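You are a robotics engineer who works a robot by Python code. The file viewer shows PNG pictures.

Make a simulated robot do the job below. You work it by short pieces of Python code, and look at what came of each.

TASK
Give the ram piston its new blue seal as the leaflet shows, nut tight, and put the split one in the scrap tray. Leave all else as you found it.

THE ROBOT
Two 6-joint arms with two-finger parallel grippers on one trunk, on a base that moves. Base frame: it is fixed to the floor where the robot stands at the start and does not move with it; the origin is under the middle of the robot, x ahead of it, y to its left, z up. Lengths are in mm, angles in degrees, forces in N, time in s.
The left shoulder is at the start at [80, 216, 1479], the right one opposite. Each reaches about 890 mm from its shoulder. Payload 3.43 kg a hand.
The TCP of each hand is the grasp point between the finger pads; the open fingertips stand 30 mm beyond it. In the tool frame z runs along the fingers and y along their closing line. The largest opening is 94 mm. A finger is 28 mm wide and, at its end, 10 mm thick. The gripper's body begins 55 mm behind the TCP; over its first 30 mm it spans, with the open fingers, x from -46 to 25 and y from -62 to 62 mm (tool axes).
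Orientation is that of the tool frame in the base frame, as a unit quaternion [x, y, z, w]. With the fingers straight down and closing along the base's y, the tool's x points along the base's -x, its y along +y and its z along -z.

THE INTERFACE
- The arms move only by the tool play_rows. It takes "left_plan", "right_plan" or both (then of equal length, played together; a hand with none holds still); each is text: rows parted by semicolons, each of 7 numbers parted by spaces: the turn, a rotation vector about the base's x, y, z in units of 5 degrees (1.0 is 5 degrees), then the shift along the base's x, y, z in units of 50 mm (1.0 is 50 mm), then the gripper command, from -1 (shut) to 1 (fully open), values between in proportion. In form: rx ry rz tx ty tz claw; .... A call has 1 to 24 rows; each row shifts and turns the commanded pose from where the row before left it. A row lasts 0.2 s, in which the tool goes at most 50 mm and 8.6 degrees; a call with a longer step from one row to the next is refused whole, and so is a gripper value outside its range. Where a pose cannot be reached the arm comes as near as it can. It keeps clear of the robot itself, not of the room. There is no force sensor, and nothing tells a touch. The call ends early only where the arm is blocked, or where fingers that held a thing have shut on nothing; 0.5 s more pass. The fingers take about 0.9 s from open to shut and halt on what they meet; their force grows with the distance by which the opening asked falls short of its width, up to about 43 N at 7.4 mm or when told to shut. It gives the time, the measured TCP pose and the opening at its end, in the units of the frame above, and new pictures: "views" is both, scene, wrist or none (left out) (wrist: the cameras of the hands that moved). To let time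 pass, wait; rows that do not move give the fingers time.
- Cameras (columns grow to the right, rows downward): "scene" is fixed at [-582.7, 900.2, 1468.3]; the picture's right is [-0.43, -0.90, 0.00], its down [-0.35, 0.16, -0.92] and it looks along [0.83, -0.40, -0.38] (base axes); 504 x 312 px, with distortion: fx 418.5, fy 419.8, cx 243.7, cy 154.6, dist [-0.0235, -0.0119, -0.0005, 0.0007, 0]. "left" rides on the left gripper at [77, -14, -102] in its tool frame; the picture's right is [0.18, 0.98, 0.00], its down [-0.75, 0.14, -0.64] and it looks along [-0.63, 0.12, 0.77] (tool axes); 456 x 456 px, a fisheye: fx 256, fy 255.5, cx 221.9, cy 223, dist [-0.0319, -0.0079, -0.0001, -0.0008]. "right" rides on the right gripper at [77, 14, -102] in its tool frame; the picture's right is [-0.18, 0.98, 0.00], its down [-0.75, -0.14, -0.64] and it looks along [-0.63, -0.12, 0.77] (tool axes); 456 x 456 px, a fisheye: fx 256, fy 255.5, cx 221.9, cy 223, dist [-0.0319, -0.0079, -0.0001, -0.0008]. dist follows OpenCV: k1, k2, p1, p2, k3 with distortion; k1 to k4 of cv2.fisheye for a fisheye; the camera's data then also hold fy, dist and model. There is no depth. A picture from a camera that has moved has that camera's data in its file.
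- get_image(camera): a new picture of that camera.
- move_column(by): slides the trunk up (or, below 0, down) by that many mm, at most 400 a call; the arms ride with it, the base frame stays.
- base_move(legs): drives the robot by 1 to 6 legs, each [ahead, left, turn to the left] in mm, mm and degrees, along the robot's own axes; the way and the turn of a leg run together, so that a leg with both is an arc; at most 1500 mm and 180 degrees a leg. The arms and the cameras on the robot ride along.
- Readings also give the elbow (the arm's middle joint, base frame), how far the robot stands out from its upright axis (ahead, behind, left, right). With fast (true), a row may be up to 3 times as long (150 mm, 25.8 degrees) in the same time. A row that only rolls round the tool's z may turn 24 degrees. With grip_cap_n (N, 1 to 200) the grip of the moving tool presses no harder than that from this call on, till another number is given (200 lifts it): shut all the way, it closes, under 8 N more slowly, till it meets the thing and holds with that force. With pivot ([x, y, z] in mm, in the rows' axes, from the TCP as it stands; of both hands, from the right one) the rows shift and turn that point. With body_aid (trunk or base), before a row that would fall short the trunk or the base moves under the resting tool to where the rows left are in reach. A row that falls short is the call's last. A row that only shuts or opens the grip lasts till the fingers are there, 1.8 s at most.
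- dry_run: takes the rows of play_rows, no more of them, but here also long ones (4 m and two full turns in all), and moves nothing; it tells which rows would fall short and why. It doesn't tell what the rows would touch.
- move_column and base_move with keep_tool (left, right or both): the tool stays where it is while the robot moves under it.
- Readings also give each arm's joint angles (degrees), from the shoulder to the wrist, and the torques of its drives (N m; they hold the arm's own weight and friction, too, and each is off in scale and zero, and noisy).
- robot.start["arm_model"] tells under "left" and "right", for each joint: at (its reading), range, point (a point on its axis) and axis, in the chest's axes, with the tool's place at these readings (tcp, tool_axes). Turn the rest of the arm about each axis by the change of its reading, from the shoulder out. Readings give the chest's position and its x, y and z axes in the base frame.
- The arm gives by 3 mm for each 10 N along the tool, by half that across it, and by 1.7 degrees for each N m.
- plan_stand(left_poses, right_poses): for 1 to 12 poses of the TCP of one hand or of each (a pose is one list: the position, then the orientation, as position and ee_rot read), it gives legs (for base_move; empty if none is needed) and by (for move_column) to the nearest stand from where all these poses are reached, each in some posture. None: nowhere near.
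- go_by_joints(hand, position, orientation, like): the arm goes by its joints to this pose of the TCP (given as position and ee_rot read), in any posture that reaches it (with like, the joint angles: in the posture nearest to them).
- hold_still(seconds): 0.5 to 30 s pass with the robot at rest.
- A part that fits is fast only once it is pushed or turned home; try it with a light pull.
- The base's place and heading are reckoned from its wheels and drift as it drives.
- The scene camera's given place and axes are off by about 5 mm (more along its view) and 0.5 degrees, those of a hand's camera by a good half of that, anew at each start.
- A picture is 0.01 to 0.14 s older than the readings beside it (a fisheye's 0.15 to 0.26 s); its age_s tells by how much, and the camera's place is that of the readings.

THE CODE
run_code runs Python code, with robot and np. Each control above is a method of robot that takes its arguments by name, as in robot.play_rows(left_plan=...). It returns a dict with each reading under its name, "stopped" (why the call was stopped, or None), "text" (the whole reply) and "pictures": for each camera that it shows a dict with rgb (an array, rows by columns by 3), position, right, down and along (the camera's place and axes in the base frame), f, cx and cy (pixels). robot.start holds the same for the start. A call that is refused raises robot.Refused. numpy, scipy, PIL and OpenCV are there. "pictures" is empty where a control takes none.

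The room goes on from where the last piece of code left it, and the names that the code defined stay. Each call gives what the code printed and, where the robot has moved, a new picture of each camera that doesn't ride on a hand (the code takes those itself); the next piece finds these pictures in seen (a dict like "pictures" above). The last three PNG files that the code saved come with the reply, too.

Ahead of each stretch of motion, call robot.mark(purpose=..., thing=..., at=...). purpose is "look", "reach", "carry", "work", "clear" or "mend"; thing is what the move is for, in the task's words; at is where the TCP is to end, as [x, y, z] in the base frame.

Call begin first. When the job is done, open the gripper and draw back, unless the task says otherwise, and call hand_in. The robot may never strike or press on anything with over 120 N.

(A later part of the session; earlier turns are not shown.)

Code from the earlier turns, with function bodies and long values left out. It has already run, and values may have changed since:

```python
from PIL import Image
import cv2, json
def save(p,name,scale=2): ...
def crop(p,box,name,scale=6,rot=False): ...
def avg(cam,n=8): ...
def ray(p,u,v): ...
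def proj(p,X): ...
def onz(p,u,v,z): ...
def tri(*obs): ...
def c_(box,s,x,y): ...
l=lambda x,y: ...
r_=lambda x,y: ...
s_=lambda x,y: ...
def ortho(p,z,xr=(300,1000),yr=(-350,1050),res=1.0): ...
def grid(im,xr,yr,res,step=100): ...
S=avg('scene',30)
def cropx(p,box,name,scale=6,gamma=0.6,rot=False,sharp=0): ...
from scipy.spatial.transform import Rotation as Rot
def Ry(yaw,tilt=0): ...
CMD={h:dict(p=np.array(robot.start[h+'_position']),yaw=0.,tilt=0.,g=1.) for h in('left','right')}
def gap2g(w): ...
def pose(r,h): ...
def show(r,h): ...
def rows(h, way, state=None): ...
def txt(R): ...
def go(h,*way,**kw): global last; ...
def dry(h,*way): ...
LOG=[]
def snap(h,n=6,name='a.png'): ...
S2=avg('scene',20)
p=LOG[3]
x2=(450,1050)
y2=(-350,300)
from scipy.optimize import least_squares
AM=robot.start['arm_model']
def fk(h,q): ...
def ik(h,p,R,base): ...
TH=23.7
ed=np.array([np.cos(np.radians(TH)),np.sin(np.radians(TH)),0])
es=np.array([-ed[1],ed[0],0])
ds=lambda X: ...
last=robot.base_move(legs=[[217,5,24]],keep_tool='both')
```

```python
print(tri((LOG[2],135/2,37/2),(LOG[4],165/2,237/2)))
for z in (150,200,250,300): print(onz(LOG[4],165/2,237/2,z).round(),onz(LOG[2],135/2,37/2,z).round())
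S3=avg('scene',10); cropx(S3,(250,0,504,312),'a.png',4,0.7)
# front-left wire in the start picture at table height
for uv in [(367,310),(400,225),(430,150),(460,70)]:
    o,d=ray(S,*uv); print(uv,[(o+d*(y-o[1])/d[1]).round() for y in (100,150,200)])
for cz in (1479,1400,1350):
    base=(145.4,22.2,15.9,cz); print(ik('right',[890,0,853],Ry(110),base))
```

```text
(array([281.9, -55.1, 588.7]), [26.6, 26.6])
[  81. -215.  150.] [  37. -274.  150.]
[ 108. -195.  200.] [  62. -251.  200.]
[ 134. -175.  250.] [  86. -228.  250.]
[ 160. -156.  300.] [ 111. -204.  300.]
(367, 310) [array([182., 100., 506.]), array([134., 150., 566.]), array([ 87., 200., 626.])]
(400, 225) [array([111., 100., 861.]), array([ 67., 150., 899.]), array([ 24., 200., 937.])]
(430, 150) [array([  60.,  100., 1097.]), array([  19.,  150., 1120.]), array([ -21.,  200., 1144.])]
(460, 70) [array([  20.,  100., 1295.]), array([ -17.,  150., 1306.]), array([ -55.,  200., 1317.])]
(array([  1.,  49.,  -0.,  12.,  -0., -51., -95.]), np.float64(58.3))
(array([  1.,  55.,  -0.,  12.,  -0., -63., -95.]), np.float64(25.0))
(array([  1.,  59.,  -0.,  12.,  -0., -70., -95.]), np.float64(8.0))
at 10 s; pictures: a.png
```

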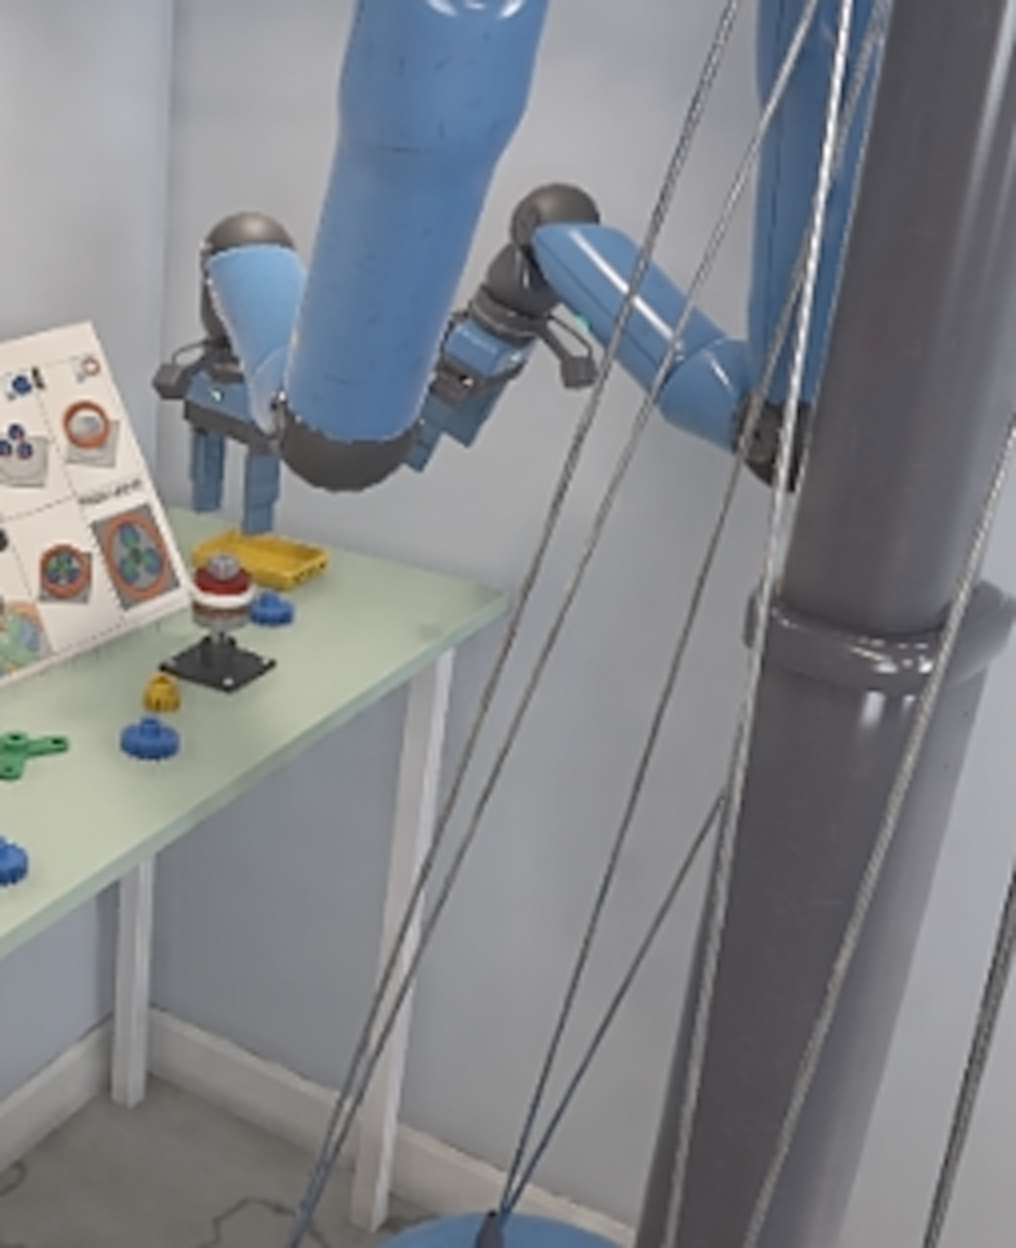

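```python
last=robot.base_move(legs=[[85,0,4]],keep_tool='left'); print(last['text'])
last=robot.move_column(by=-22); print(last['text'])
snap('left',name='b.png'); snap('right',name='c.png')
show(last,'left');show(last,'right')
```

```text
clock: 12.1
left_position: [599.0, 79.0, 994.3]
left_ee_rot: [0.675, 0.738, 0.002, 0.003]
left_finger_gap: 60.5
left_joint angles: [-48.4, 11.1, 0.0, 97.8, -0.1, -108.6, -56.4]
left_joint torques: [0.01, 13.34, -1.1, 10.7, -0.15, -0.12, 0.16]
left_elbow: [320.3, 228.2, 1132.8]
right_position: [682.1, -94.7, 1025.2]
right_ee_rot: [-0.244, 0.95, 0.049, 0.187]
right_finger_gap: 93.9
right_joint angles: [21.4, -16.2, 0.0, 130.0, 11.1, -94.3, -27.5]
right_joint torques: [-0.5, 2.98, 0.28, 6.79, 0.14, 0.6, 0.29]
right_elbow: [310.5, -124.1, 1122.7]
trunk travel left (down, up): [-811.0, 29.0]
robot x, y, heading: [227.2, 49.2, 19.8]
stands out: [412.0, 409.0, 333.0, 380.0]
chest position: [226.5, 51.4, 1479.8]
chest axes: [[0.9407, 0.3393, 0.0005], [-0.3393, 0.9407, 0.0001], [-0.0005, -0.0003, 1.0]]
clock: 13.1
left_position: [599.5, 80.3, 972.1]
left_ee_rot: [0.675, 0.738, 0.002, 0.003]
left_finger_gap: 60.5
left_joint angles: [-48.4, 11.2, 0.0, 98.0, -0.1, -108.7, -56.5]
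left_joint torques: [-0.54, 13.78, -1.33, 10.33, -0.15, -0.02, 0.14]
left_elbow: [322.3, 229.4, 1109.4]
right_position: [685.3, -93.5, 1004.2]
right_ee_rot: [-0.244, 0.951, 0.048, 0.186]
right_finger_gap: 93.9
right_joint angles: [21.4, -16.2, 0.0, 130.0, 11.1, -94.4, -27.5]
right_joint torques: [-0.49, 3.7, 0.03, 6.57, 0.12, 0.63, 0.27]
right_elbow: [309.5, -124.3, 1098.8]
trunk travel left (down, up): [-789.0, 51.0]
robot x, y, heading: [227.3, 49.2, 19.8]
stands out: [413.0, 410.0, 333.0, 380.0]
chest position: [227.5, 50.5, 1456.7]
chest axes: [[0.9407, 0.3392, -0.0003], [-0.3392, 0.9407, 0.0], [0.0003, 0.0001, 1.0]]
snap 7
snap 8
left t 13.1 p [599.5  80.3 972.1] ypr [-84.89  -0.1    0.4 ] gap 60.5 cmd [597.  83. 992.] -85 stop None
   q [-48.4, 11.2, 0.0, 98.0, -0.1, -108.7, -56.5] tau [-0.54, 13.78, -1.33, 10.33, -0.15, -0.02, 0.14]
right t 13.1 p [ 685.3  -93.5 1004.2] ypr [ 28.77 -22.14   0.03] gap 93.9 cmd [ 590. -150. 1025.] 25 stop None
   q [21.4, -16.2, 0.0, 130.0, 11.1, -94.4, -27.5] tau [-0.49, 3.7, 0.03, 6.57, 0.12, 0.63, 0.27]
at 13 s; pictures: scene, b.png, c.png
```

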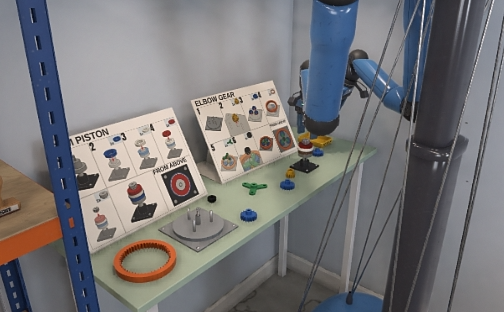

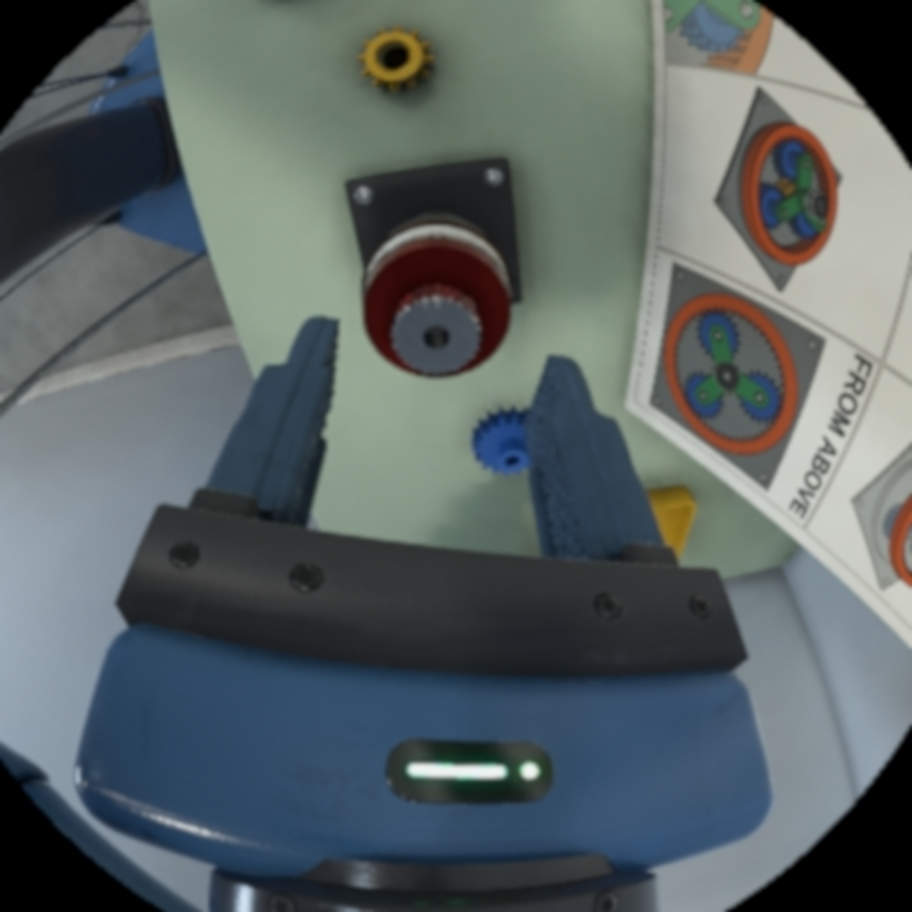

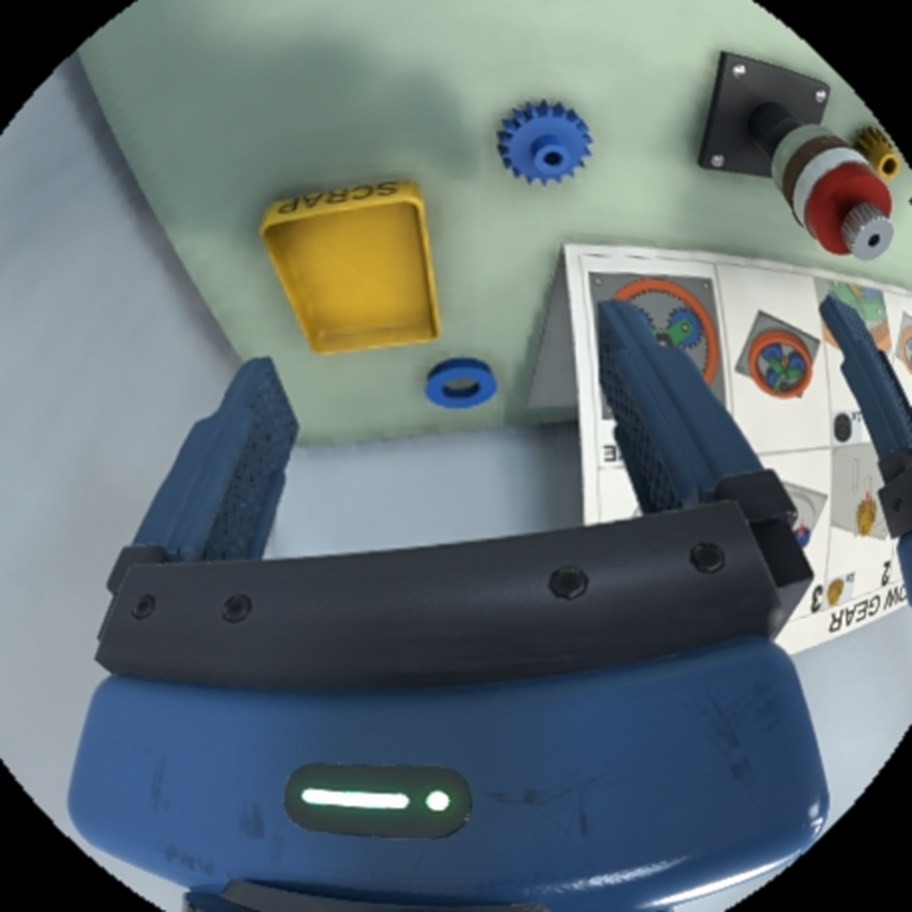

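```python
CMD['left'].update(p=np.array([599.2,79.8,972.]),yaw=-85.)
CMD['right'].update(p=np.array([683.7,-94.1,1003.7]),yaw=28.9,tilt=22.1)
robot.mark(purpose='reach',thing='nut of the ram piston',at=[597,83,948])
go('left',dict(p=[598,82,968],yaw=-190,g=gap2g(50)))
snap('left',name='a.png'); snap('right',name='b.png')
```

```text
left t 16.4 p [596.9  82.2 967.8] ypr [170.02  -0.21   0.25] gap 49.3 cmd [598.  82. 968.] -190 stop None
   q [-48.0, 11.0, 0.0, 97.2, 0.2, -108.4, -161.7] tau [-0.56, 13.98, -1.45, 10.64, -0.15, -0.13, 0.17]
snap 9
snap 10
at 16 s; pictures: scene, a.png, b.png
```

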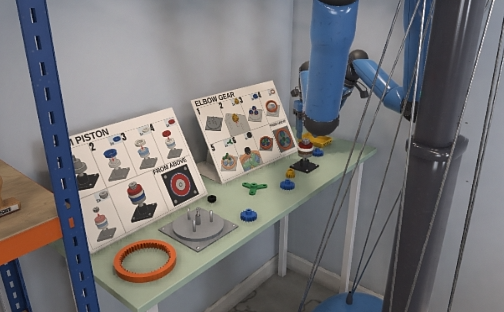

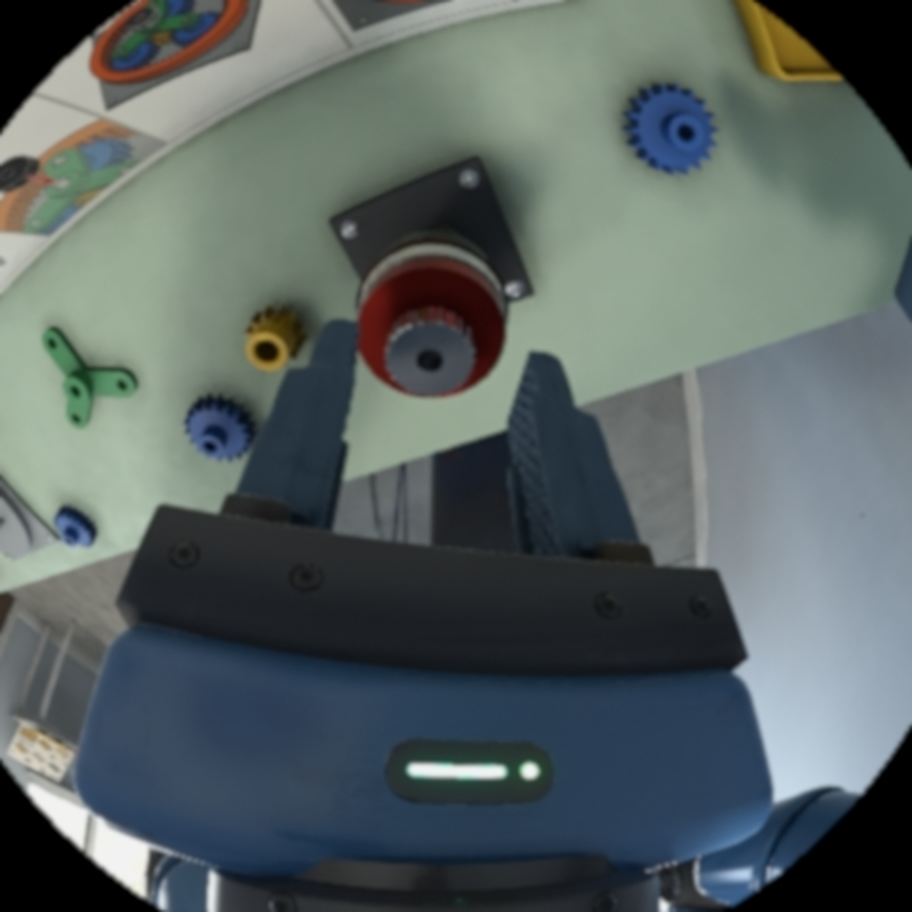

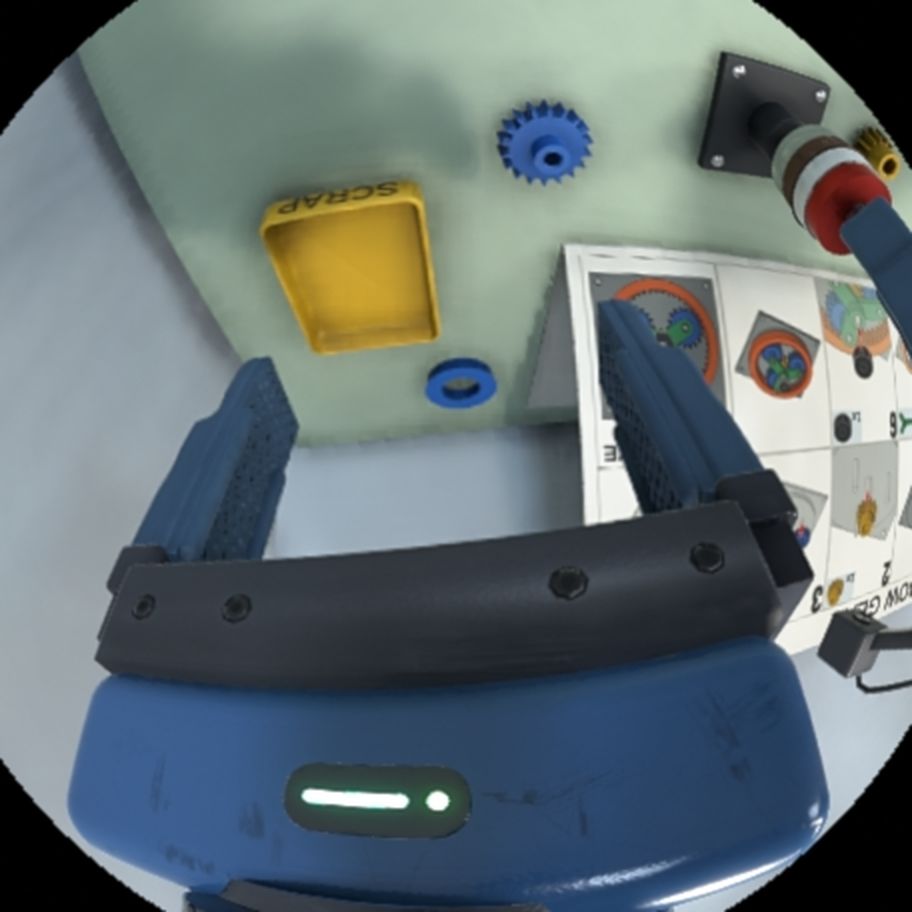

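```python
OBS={0:dict(NL=(108,177),NR=(54,214),FR=(83,281),FL=(137,252),nut=(6,292),sun=(182,175),g1=(272,71),cc=(447,152)),
1:dict(NL=(819,261),NR=(760,292),FR=(776,356),nut=(874,385),sun=(889,271)),
2:dict(NL=(338,207),NR=(281,281),FL=(417,269),sun=(446,156),g1=(486,21),cc=(679,43)),
3:dict(NR=(713,185),NL=(785,190),FR=(697,253),nut=(808,330),sun=(849,238),g3=(567,273)),
4:dict(NL=(372,194),FL=(492,178),nut=(439,320),sun=(401,67),g3=(510,445)),
5:dict(NL=(372,188),FL=(493,172),nut=(441,311),sun=(401,61),g3=(512,439)),
6:dict(NR=(716,185),NL=(787,190),FR=(699,253),nut=(810,328),sun=(850,237),g3=(571,273)),
7:dict(NL=(363,194),FL=(494,176),nut=(436,336),sun=(395,57),g3=(511,460)),
8:dict(NR=(739,70),NL=(820,95),FR=(717,160),nut=(873,240),sun=(888,166),g3=(552,158)),
9:dict(FL=(349,230),FR=(469,178),NR=(513,289),nut=(429,360),sun=(267,351),g3=(686,133),g1=(210,445),cc=(75,391)),
10:dict(NR=(739,70),NL=(820,95),FR=(717,160),sun=(888,166),g3=(552,158))}
def blob(p,uv,bright,r=7):
    g=p['rgb'].astype(np.float32).max(2) if not bright else p['rgb'].astype(np.float32).mean(2)
    s=6; pa=cv2.resize(cv2.getRectSubPix(g,(2*r+1,2*r+1),(float(round(uv[0])),float(round(uv[1])))),None,fx=s,fy=s,interpolation=cv2.INTER_CUBIC)
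    if not bright: pa=-pa
    c=(pa.shape[0]-1)/2; Y,X=np.mgrid[:pa.shape[0],:pa.shape[1]]; D=np.hypot(X-c,Y-c)/s
    i=np.argmax(np.where(D<2,pa,-1e9)); pk=pa.ravel()[i]
    bg=min(np.median(pa[(D>a)&(D<a+1)]) for a in np.arange(2.5,r-.5,.5))
    n,lab=cv2.connectedComponents((pa>bg+(pk-bg)*(.4 if bright else .5)).astype(np.uint8)); m=lab==lab.ravel()[i]
    o=np.array([round(uv[0])+(X[m].mean()-c)/s,round(uv[1])+(Y[m].mean()-c)/s])
    return o if D[m].max()<r-.3 else None
OB={}
def addobs(i,d):
    for k,uv in d.items():
        u=(np.array(uv)+.5)/2-.5; o=blob(LOG[i],u,k.isupper(),9 if k=='sun' else 7)
        if o is None or np.linalg.norm(o-u)>1.0: print('manual',i,k,None if o is None else (o-u).round(1)); o=u
        OB[i,k]=o
for i,d in OBS.items(): addobs(i,d)
def grp(i): return 0 if i<5 else 1 if i<7 else 2
def corr(p,m,e=np.zeros(6),g=np.zeros(3)):
    q=dict(p); R=p['rot']; dR=Rot.from_rotvec(np.radians(e[3:]))*Rot.from_rotvec(np.radians(R.apply(m[3:6]))); G=Rot.from_euler('z',g[2],degrees=True)
    pos=p['tcp']+Rot.from_rotvec(np.radians(e[3:])).apply(p['position']-p['tcp']+R.apply(m[:3]))+e[:3]
    c0=np.array([600,80,0]); q['position']=G.apply(pos-c0)+c0+[g[0],g[1],0]
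    for k in('right','down','along'): q[k]=(G*dR).apply(p[k])
    return q
PT=dict(NL=[555,99,829],NR=[580,42,829],FR=[637,66,829],FL=[612,124,829],nut=[597,83,932],sun=[553,170,848],g1=[490,220,845],g3=[675,-35,845],cc=[530,330,835])
def BA():
    global MT,PE,PT,GD
    ids=sorted({i for i,k in OB}); names=sorted({k for i,k in OB})
    def un(x):
        M=dict(left=x[:6],right=x[6:12]); G=[x[12:15],x[15:18],np.zeros(3)]; Pn=dict(zip(names,x[18:18+3*len(names)].reshape(-1,3))); E=dict(zip(ids,x[18+3*len(names):].reshape(-1,6))); return M,G,Pn,E
    def f(x,pr=False):
        M,G,Pn,E=un(x); r=[]
        for i in ids:
            q=corr(LOG[i],M[LOG[i]['hand']],E[i],G[grp(i)]); ks=[k for k in names if (i,k) in OB]
            e=proj(q,[Pn[k] for k in ks])-np.array([OB[i,k] for k in ks]); r+=list(e.ravel()/.25)
            if pr: print(i,'rms %.2f'%e.std(),E[i].round(2))
            r+=list(E[i][:3]/.7)+list(E[i][3:]/.1)
        for h in M: r+=list(M[h][:3]/3)+list(M[h][3:]/.3)
        for g in G[:2]: r+=list(g/[4,4,.5])
        return np.array(r)
    x0=np.r_[np.zeros(18),np.ravel([PT[k] for k in names]),np.zeros(6*len(ids))]
    s=least_squares(f,x0,loss='soft_l1',f_scale=2); f(s.x,True); MT,GD,Pn,PE=un(s.x); PT.update(Pn)
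    sd=un(np.sqrt(np.diag(np.linalg.inv(s.jac.T@s.jac))))
    for h in MT: print(h,MT[h].round(2),sd[0][h].round(2))
    print(np.round(GD,2))
    for k in names: print(k,PT[k].round(1),sd[2][k].round(1))
BA()
```

```text
manual 2 NR None
manual 7 sun [-1.  -0.7]
0 rms 0.20 [ 0.12  0.27  0.03  0.04 -0.03  0.02]
1 rms 0.15 [-0.5   0.18 -0.25 -0.01  0.02  0.06]
2 rms 0.15 [-0.05 -0.68 -0.07 -0.02  0.02 -0.07]
3 rms 0.12 [ 0.15  0.1   0.39  0.04 -0.01  0.  ]
4 rms 0.08 [ 0.29  0.12  0.03 -0.02  0.02  0.03]
5 rms 0.16 [ 0.11  0.22 -0.15  0.03 -0.03  0.04]
6 rms 0.15 [-0.1  -0.19 -0.21 -0.04  0.04 -0.04]
7 rms 0.27 [-0.61  0.07 -0.04 -0.02  0.03  0.13]
8 rms 0.11 [ 0.08  0.11  0.18  0.   -0.03  0.01]
9 rms 0.16 [ 0.1  -0.49  0.17 -0.03 -0.01 -0.17]
10 rms 0.10 [ 0.36  0.2  -0.08  0.01 -0.01 -0.02]
left [ 3.56  0.92  0.42 -0.2  -0.18 -0.14] [0.66 0.62 2.03 0.09 0.1  0.18]
right [-2.19  2.96  4.31  0.09  0.05 -0.12] [1.53 1.52 2.07 0.17 0.17 0.18]
[[ 0.9   1.77 -0.05]
 [ 0.34  0.95 -0.09]
 [ 0.    0.    0.  ]]
FL [612.9 127.3 828.2] [0.6 0.6 2.3]
FR [638.2  69.8 827.1] [0.6 0.7 2.3]
NL [555.5 102.  827. ] [0.6 0.6 2.2]
NR [580.3  45.  827. ] [0.6 0.7 2.3]
cc [528.1 330.4 834.5] [0.9 1.  2.2]
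g1 [487.9 225.6 844.2] [0.8 0.7 2.2]
g3 [675.5 -27.2 843.8] [0.9 1.  2.3]
nut [597.1  85.4 928.7] [0.6 0.6 2. ]
sun [553.9 173.2 844.1] [0.6 0.6 2.2]
at 16 s; pictures: none, as the robot has not moved
```

```python
def cam(i):
    p=LOG[i]; return corr(p,MT[p['hand']],PE.get(i,np.zeros(6)),GD[grp(i)])
def toolpts(i,P): 
    p=LOG[i]; e=PE.get(i,np.zeros(6)); return p['tcp']+e[:3]+(Rot.from_rotvec(np.radians(e[3:]))*p['rot']).apply(P)+np.r_[GD[grp(i)][:2],0]
def circ(c,z,r,n=90):
    a=np.linspace(0,2*np.pi,n); return np.c_[c[0]+r*np.cos(a),c[1]+r*np.sin(a),np.full(n,z)]
def over(q,box,curves,name,scale=10,gamma=.7,dots=True):
    a=q['rgb'][box[1]:box[3],box[0]:box[2]].astype(np.float32); a=cv2.resize(a,None,fx=scale,fy=scale,interpolation=cv2.INTER_CUBIC)
    a=(255*(np.clip(a,0,255)/255)**gamma).astype(np.uint8).copy()
    cols=[(255,255,0),(0,255,255),(255,0,255),(0,255,0),(255,128,0),(255,255,255),(255,0,0)]
    for j,C in enumerate(curves):
        uv=(proj(q,C)-box[:2]+.5)*scale-.5
        if dots:
            for u in uv: cv2.circle(a,tuple(int(round(t)) for t in u),1,cols[j%7],-1)
        else: cv2.polylines(a,[uv.round().astype(np.int32)],False,cols[j%7],1)
    Image.fromarray(a).save(name)
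def fing(i,w=14):
    g=LOG[i]['gap']/2; out=[]
    for s in(1,-1):
        out.append(toolpts(i,[[w,s*g,-20],[w,s*g,30],[-w,s*g,30],[-w,s*g,-20],[-w,s*g,30],[-w,s*(g+10),30],[w,s*(g+10),30],[w,s*g,30],[0,s*g,30],[0,s*g,25]]))
    return out
over(cam(9),(120,110,330,290),fing(9),'a.png',6,dots=False)
over(cam(8),(70,130,380,290),fing(8),'b.png',5,dots=False)
over(cam(6),(350,100,456,270),fing(5),'c.png',8,dots=False)
```

```text
at 16 s; pictures: a.png, b.png, c.png
```

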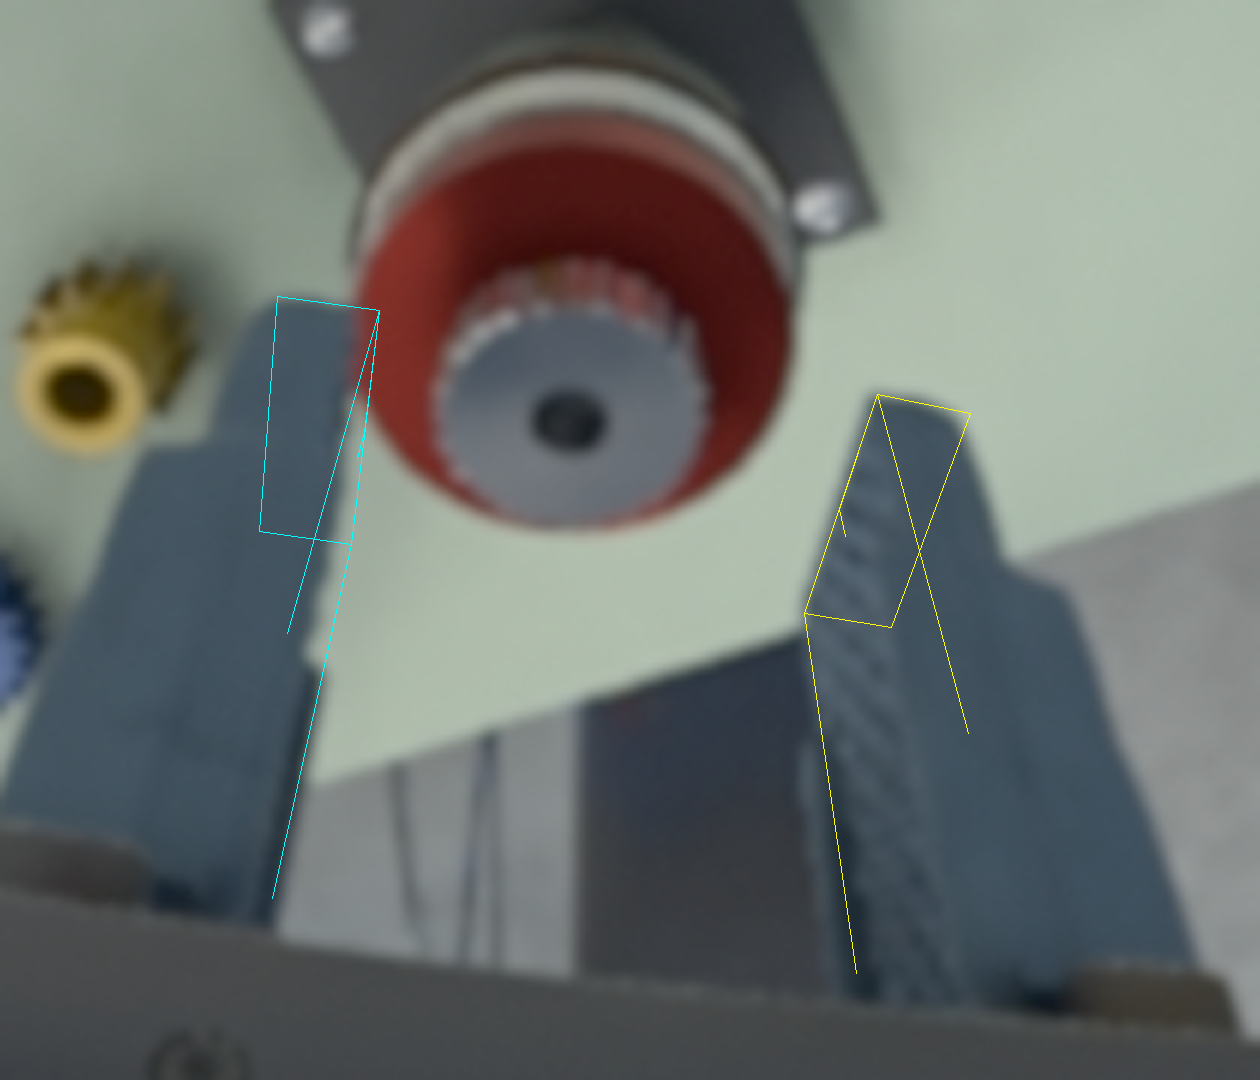

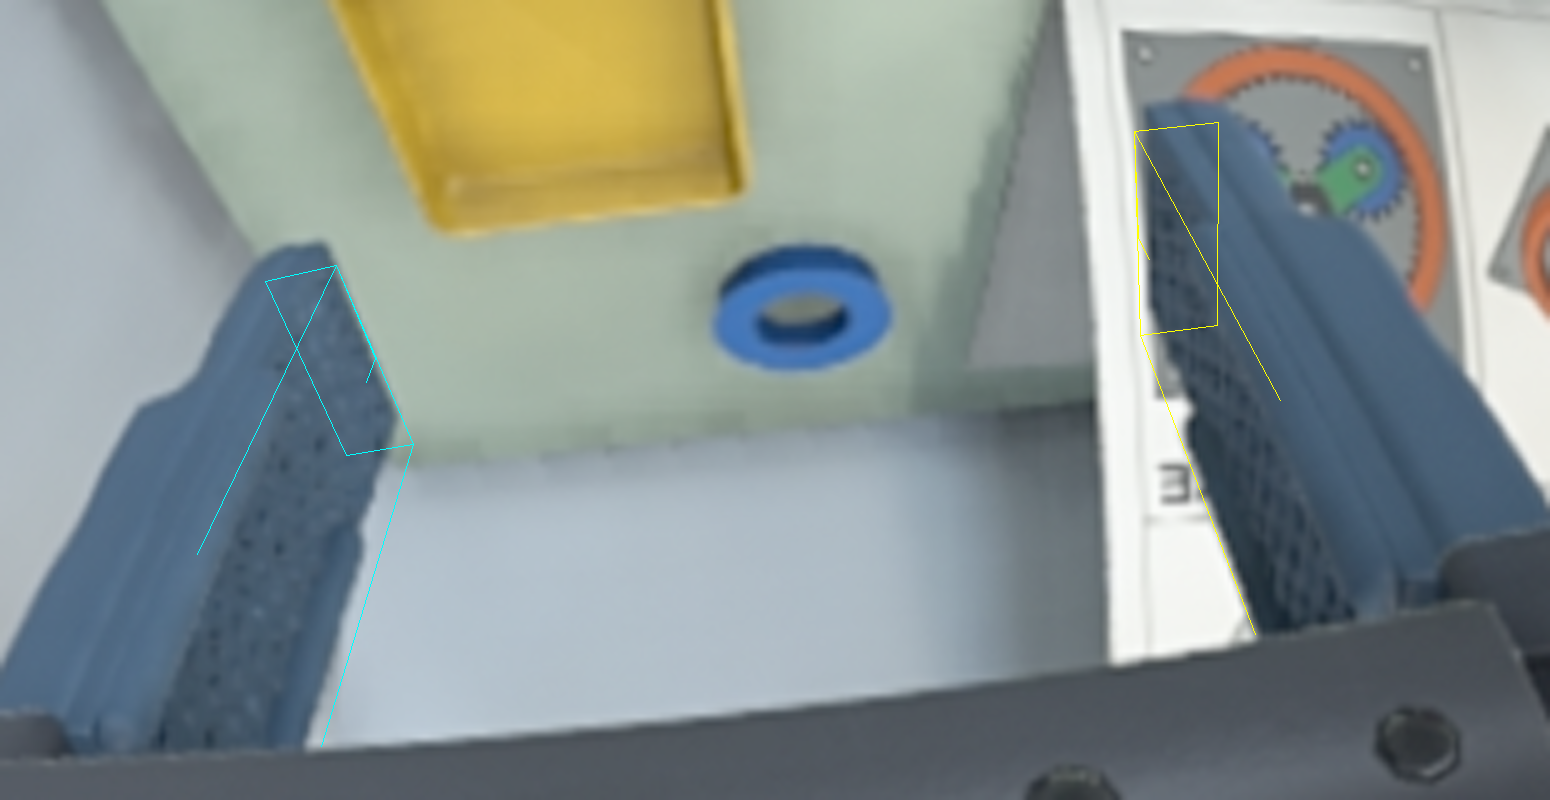

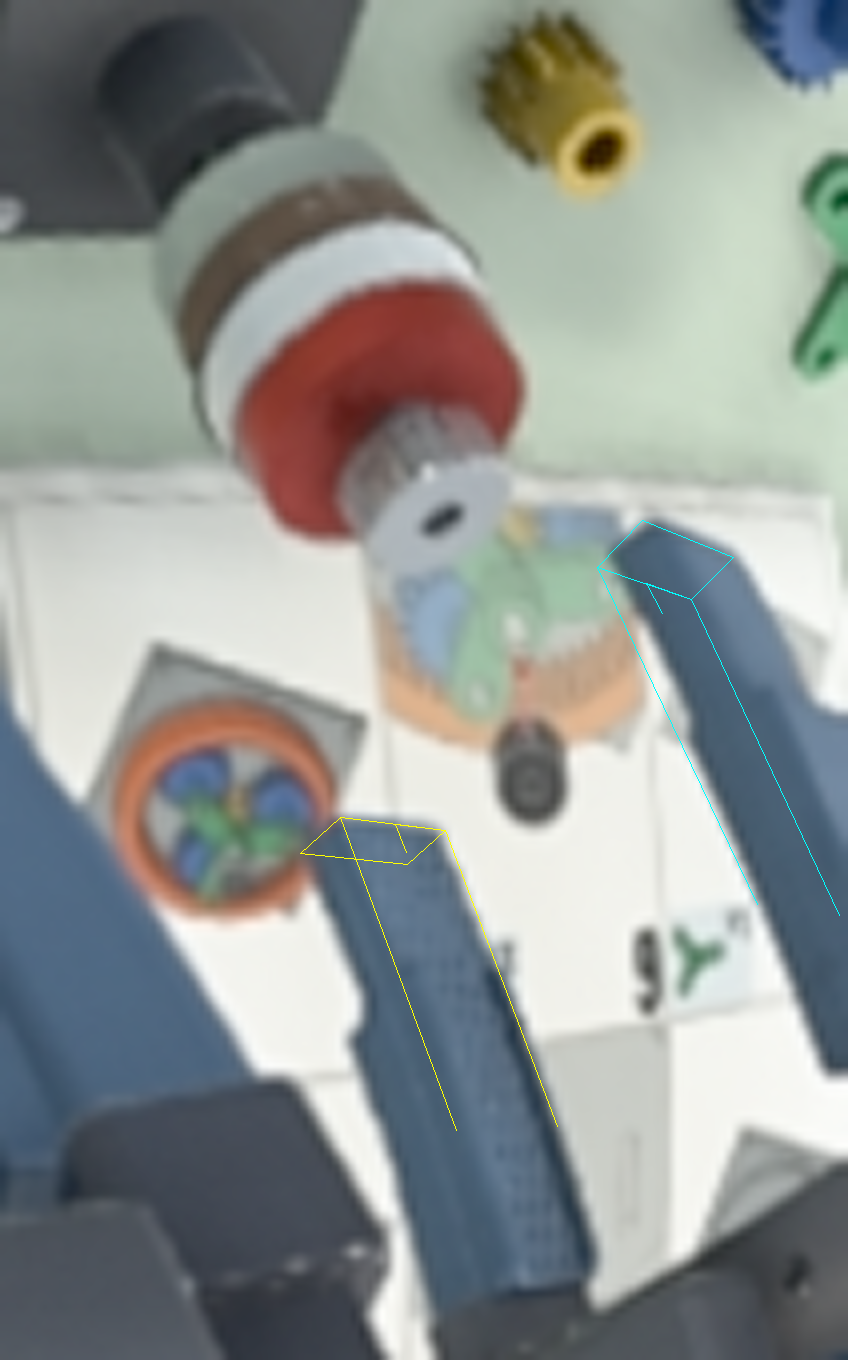

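```python
over(cam(0),(70,130,380,290),fing(0),'a.png',5,dots=False)
cropx(LOG[8],(370,45,456,140),'b.png',12,0.7)
cropx(LOG[7],(170,95,270,200),'c.png',11,0.6)
```

```text
at 16 s; pictures: a.png, b.png, c.png
```

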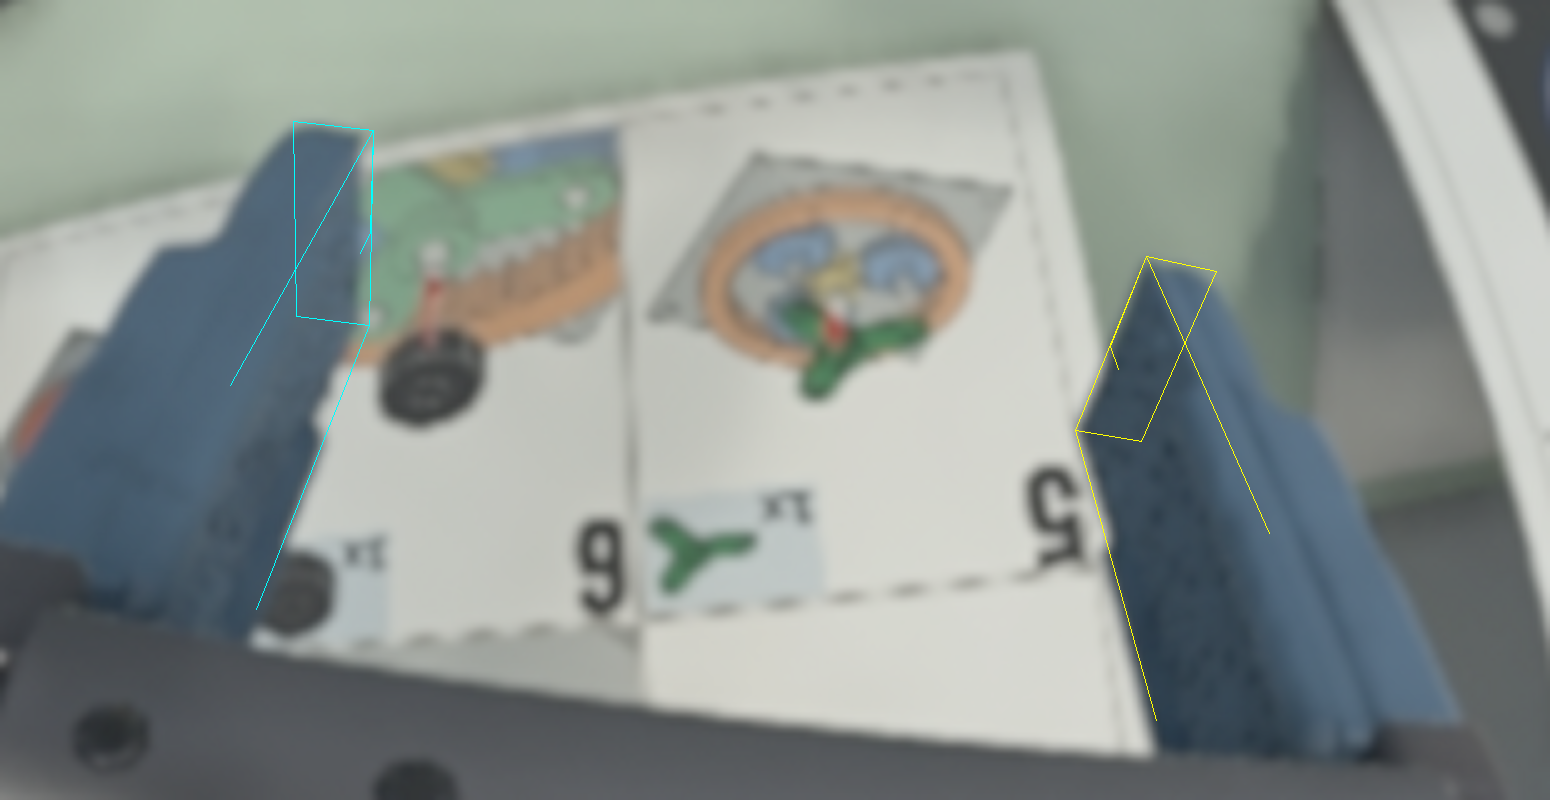

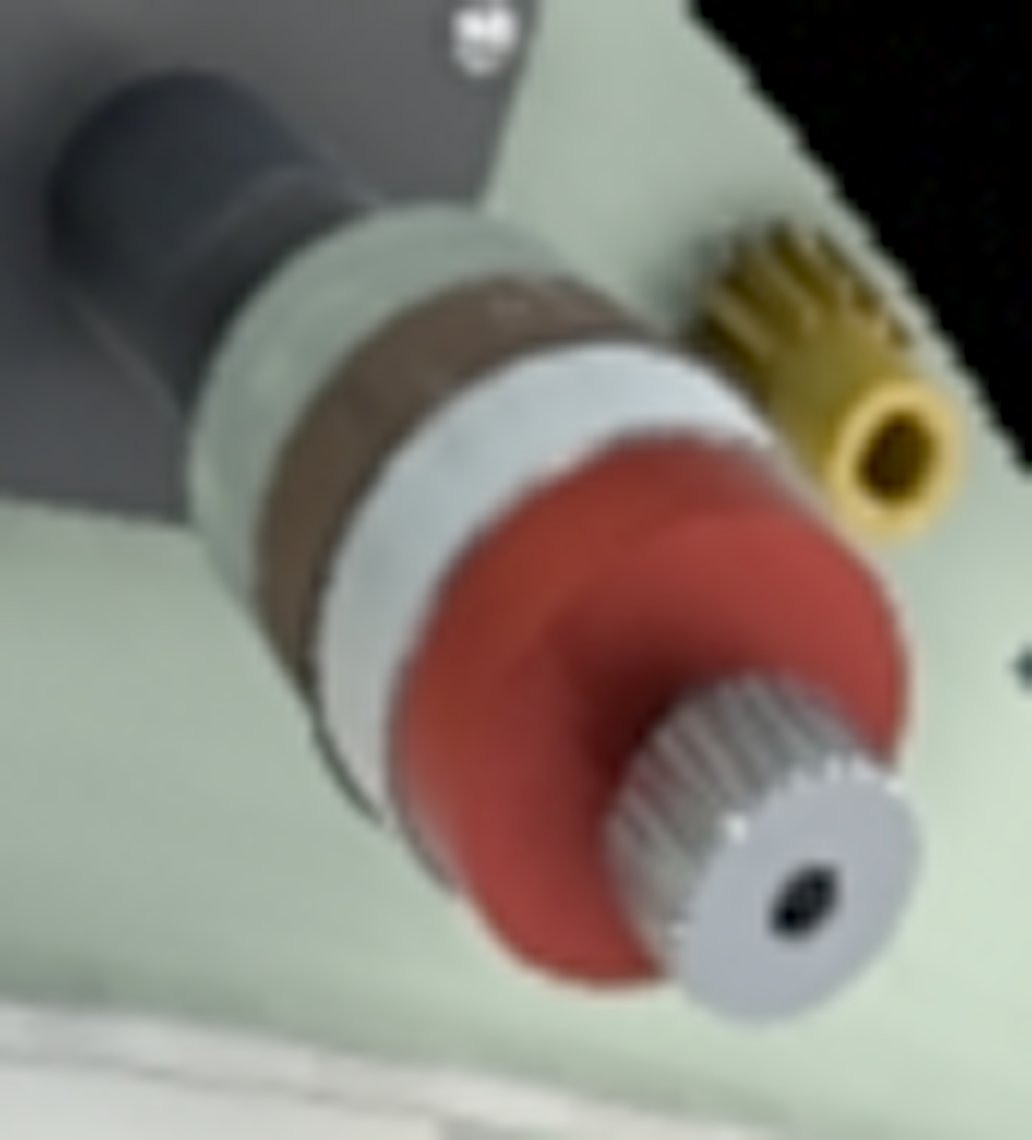

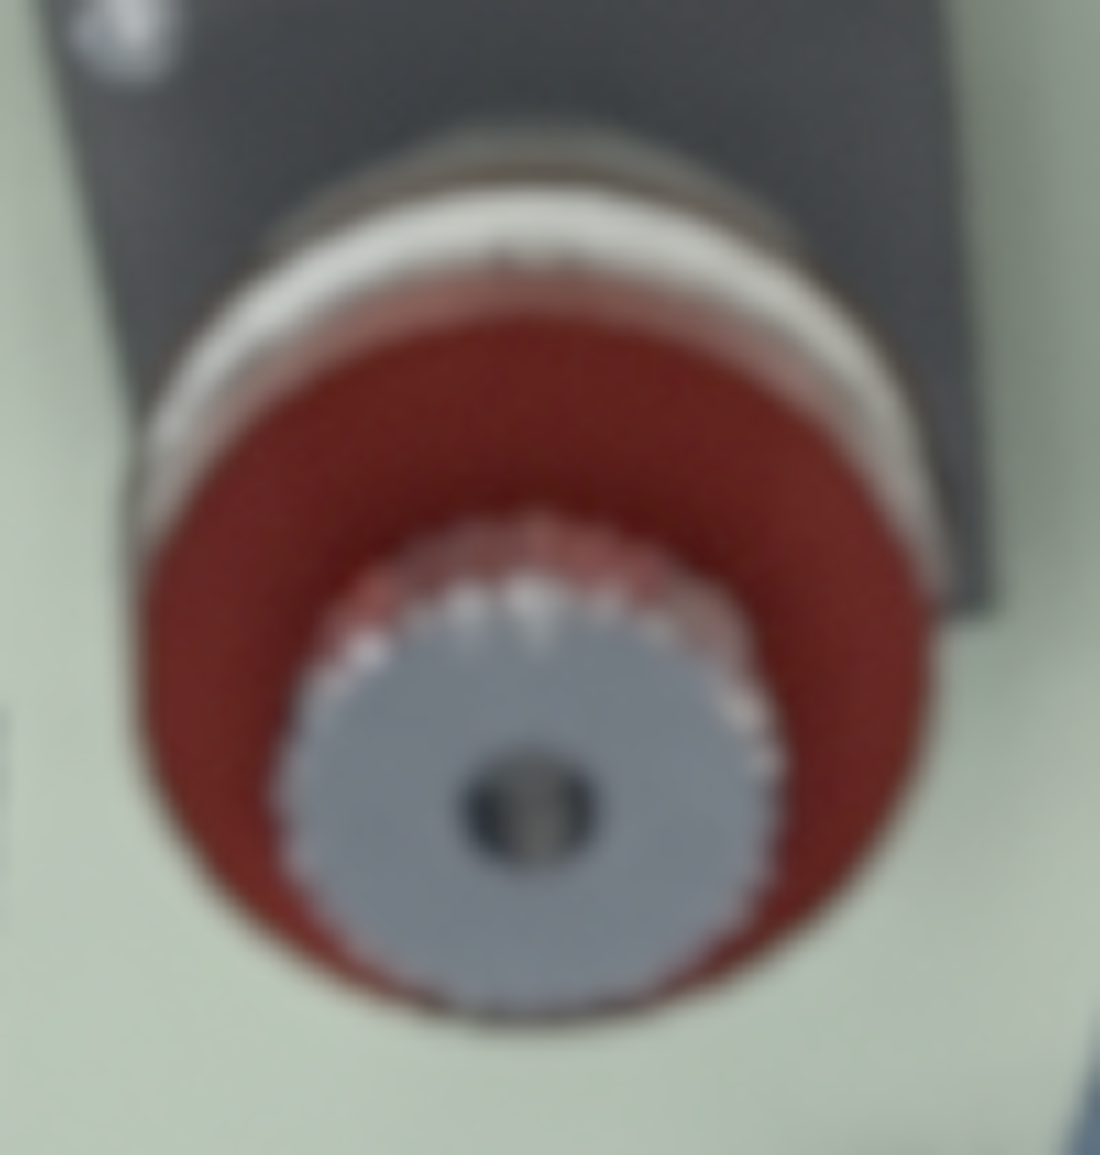

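```python
FO=[(9,50,1,14,c_((120,110),6,878,394)),(9,50,1,-14,c_((120,110),6,806,614)),(9,50,-1,14,c_((120,110),6,359,309)),
(0,94,1,14,c_((70,130),5,1149,259)),(0,94,1,-14,c_((70,130),5,1078,432)),(0,94,-1,14,c_((70,130),5,362,132)),
(8,94,1,14,c_((70,130),5,1144,103)),(8,94,1,-14,c_((70,130),5,1150,307)),(8,94,-1,14,c_((70,130),5,326,241)),(8,94,-1,-14,c_((70,130),5,399,418))]
def BA():
    global MT,PE,PT,GD
    ids=sorted({i for i,k in OB}); names=sorted({k for i,k in OB})
    def un(x):
        M=dict(left=x[:6],right=x[6:12]); G=[x[12:15],x[15:18],np.zeros(3)]; Pn=dict(zip(names,x[18:18+3*len(names)].reshape(-1,3))); E=dict(zip(ids,x[18+3*len(names):-1].reshape(-1,6))); return M,G,Pn,E
    def f(x,pr=False):
        M,G,Pn,E=un(x); r=[x[-1]/.5]
        for i in ids:
            q=corr(LOG[i],M[LOG[i]['hand']],E[i],G[grp(i)]); ks=[k for k in names if (i,k) in OB]
            e=proj(q,[Pn[k] for k in ks])-np.array([OB[i,k] for k in ks]); r+=list(e.ravel()/.25)
            if pr and i>=ids[-1]-3: print(i,'rms %.2f'%e.std(),E[i].round(2))
            r+=list(E[i][:3]/.7)+list(E[i][3:]/.1)
        for i,g,s,w,uv in FO:
            p=LOG[i]; e=proj(corr(p,M[p['hand']]),p['tcp']+p['rot'].apply([w,s*(g/2+x[-1]),30]))[0]-uv; r+=list(e/.6)
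            if pr: print(e.round(1),end='')
        for h in M: r+=list(M[h][:3]/3)+list(M[h][3:]/.3)
        for g in G[:2]: r+=list(g/[4,4,.5])
        return np.array(r)
    x0=np.r_[np.zeros(18),np.ravel([PT[k] for k in names]),np.zeros(6*len(ids)+1)]
    s=least_squares(f,x0,loss='soft_l1',f_scale=2); f(s.x,True); MT,GD,Pn,PE=un(s.x); PT.update(Pn); print('delta',s.x[-1])
    sd=un(np.sqrt(np.diag(np.linalg.inv(s.jac.T@s.jac))))
    for h in MT: print(h,MT[h].round(2),sd[0][h].round(2))
    for k in names: print(k,PT[k].round(1),sd[2][k].round(1))
    print('plate centre',np.mean([PT[k] for k in('NL','NR','FL','FR')],0).round(1))
BA()
for i in range(len(LOG)): print(i,LOG[i]['rot'].inv().apply(LOG[i]['position']-LOG[i]['tcp']).round(1))
b8=lambda x,y:(8,)+c_((370,45),12,x,y); b7=lambda x,y:(7,)+c_((170,95),11,x,y); b9=lambda x,y:(9,)+c_((120,110),6,x,y); b3=lambda x,y:(3,)+c_((330,75),10,x,y)
def fitc(pts,x0,fix=None):
    def full(x): 
        x=list(x)
        return [fix[k] if fix and k in fix else x.pop(0) for k in range(4)]
    def f(x):
        x=full(x); return [np.linalg.norm(onz(cam(i),u,v,x[2])[:2]-x[:2])-x[3] for i,u,v in pts]
    s=least_squares(f,[x0[k] for k in range(4) if not(fix and k in fix)]); return np.round(full(s.x),1),s.fun.std().round(2)
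E=dict(nut_top=[b8(920,850),b8(880,950),b8(760,1022),b8(680,960),b8(700,870),b8(800,775),b7(272,800),b7(783,800),b7(530,1015),b7(530,575),b9(436,410),b9(708,410),b9(572,302)],
nut_bot=[b8(760,672),b8(660,730),b8(605,840),b7(530,510),b9(580,256)],
red_top=[b8(905,680),b8(860,555),b8(600,990),b8(720,510),b8(550,620),b7(530,315),b7(135,650),b7(935,660),b7(530,1035),b9(580,143),b9(795,320),b9(575,534)],
red_bot=[b8(680,432),b8(530,490),b8(440,595),b8(398,730),b7(530,265),b9(580,108)],
white_bot=[b8(600,342),b8(450,395),b8(360,505),b8(318,650),b8(720,385),b7(530,188),b7(250,300),b7(830,305),b9(580,68)],
seal_bot=[b8(520,272),b8(380,335),b8(290,450),b8(260,560),b7(530,150)],
flange_bot=[b8(430,203),b8(300,255),b8(215,370),b8(190,470),b7(530,118)])
for k,v in E.items(): print(k,fitc(v,[597,85,900,20]),fitc(v,[597,85,900,20],{0:PT['nut'][0],1:PT['nut'][1]}))
```

```text
7 rms 0.27 [-0.32 -0.44  0.21 -0.03  0.03  0.16]
8 rms 0.12 [-0.19  0.05 -0.27 -0.01 -0.04  0.02]
9 rms 0.16 [ 0.35  0.2   0.27 -0.04 -0.04 -0.15]
10 rms 0.12 [ 0.11  0.12 -0.42 -0.   -0.01 -0.02]
[0.7 0.5][ 0.5 -0.1][ 0.1 -0.4][-0.7  0.1][-0.8 -0.2][ 0.1 -0.6][-0.1  0.2][-0.3  0.7][-0.2 -0.4][0.3 0.4]delta 1.137869117617567
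left [ 4.25  1.12 -0.76 -0.21 -0.21 -0.37] [0.46 0.36 0.58 0.09 0.1  0.13]
right [-5.23  2.3   2.7   0.11  0.19 -0.42] [0.56 0.47 0.63 0.13 0.16 0.11]
FL [613.5 127.4 829.2] [0.5 0.5 1. ]
FR [639.   70.  828.1] [0.5 0.5 0.8]
NL [556.1 101.9 828.1] [0.5 0.5 0.8]
NR [581.2  44.9 828.1] [0.5 0.5 0.8]
cc [527.7 330.3 835.4] [0.8 0.9 1.1]
g1 [487.9 225.3 845.2] [0.7 0.7 1. ]
g3 [676.9 -26.9 845.1] [0.5 0.5 0.7]
nut [597.9  85.5 930. ] [0.4 0.5 0.6]
sun [554.2 173.1 845. ] [0.5 0.5 0.9]
plate centre [597.5  86.  828.4]
0 [  77.8  -15.  -102.4]
1 [  76.9   14.1 -102.2]
2 [  78.1  -13.9 -102.7]
3 [  78.8   13.5 -100.9]
4 [  77.6  -16.6 -101.8]
5 [  78.   -15.1 -103. ]
6 [  77.    14.2 -102. ]
7 [  78.1  -14.5 -103.2]
8 [  80.    14.1 -101.3]
9 [  78.1  -15.5 -102.1]
10 [  80.    14.1 -101.3]
nut_top (array([597.7,  85.5, 929.6,  14.2]), np.float64(0.53)) (array([597.9,  85.5, 929.6,  14.2]), np.float64(0.54))
nut_bot (array([-22596.5, -98083.3,    907.5, 100877. ]), np.float64(3.34)) (array([597.9,  85.5, 906.4,  10.2]), np.float64(3.98))
red_top (array([597.9,  85.3, 914. ,  25.7]), np.float64(0.2)) (array([597.9,  85.5, 913.9,  25.7]), np.float64(0.22))
red_bot (array([597.9,  85.2, 905.1,  26.6]), np.float64(0.11)) (array([597.9,  85.5, 904.5,  26.3]), np.float64(0.18))
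white_bot (array([598. ,  86.1, 893.1,  27.6]), np.float64(0.13)) (array([597.9,  85.5, 894. ,  28. ]), np.float64(0.28))
seal_bot (array([597.5,  85.7, 884.6,  28.3]), np.float64(0.04)) (array([597.9,  85.5, 885.1,  28.7]), np.float64(0.18))
flange_bot (array([597.8,  86.2, 870. ,  26.7]), np.float64(0.07)) (array([597.9,  85.5, 872. ,  27.7]), np.float64(0.19))
at 16 s; pictures: none, as the robot has not moved
```

```python
print(LOG[7]['rot'].apply([0,0,1]),LOG[9]['rot'].apply([0,0,1]))
print([k for k in robot.get_image(camera='left')])
AX=np.array([597.7,85.7])
CMD['left']['p']=np.array([597.4,82.3,968.])
robot.mark(purpose='reach',thing='nut of the ram piston',at=[*AX,947])
go('left',dict(p=[*AX,947],g=gap2g(40),n=3))
snap('left',name='a.png')
go('left',dict(g=-1,n=1))
snap('left',name='b.png'); snap('right',name='c.png')
```

```text
[ 0.00712599 -0.00109769 -0.99997401] [-0.00433376 -0.00363748 -0.99998399]
['stopped', 'text', 'taken', 'pictures']
left t 17.3 p [597.9  84.  948.3] ypr [ 1.7002e+02 -4.5000e-01  1.5000e-01] gap 40.1 cmd [597.7  85.7 947. ] -190 stop None
   q [-47.6, 10.3, 0.0, 94.4, 0.2, -105.0, -162.1] tau [0.11, 13.31, -1.28, 11.25, -0.13, -0.06, 0.16]
snap 11
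left t 18.1 p [598.3  85.2 946.1] ypr [170.02  -0.21   0.25] gap 27.4 cmd [597.7  85.7 947. ] -190 stop None
   q [-47.6, 10.3, 0.0, 94.4, 0.3, -104.9, -162.2] tau [0.05, 13.76, -1.53, 11.2, -0.69, -0.08, 0.12]
snap 12
snap 13
at 18 s; pictures: scene, a.png, b.png, c.png
```

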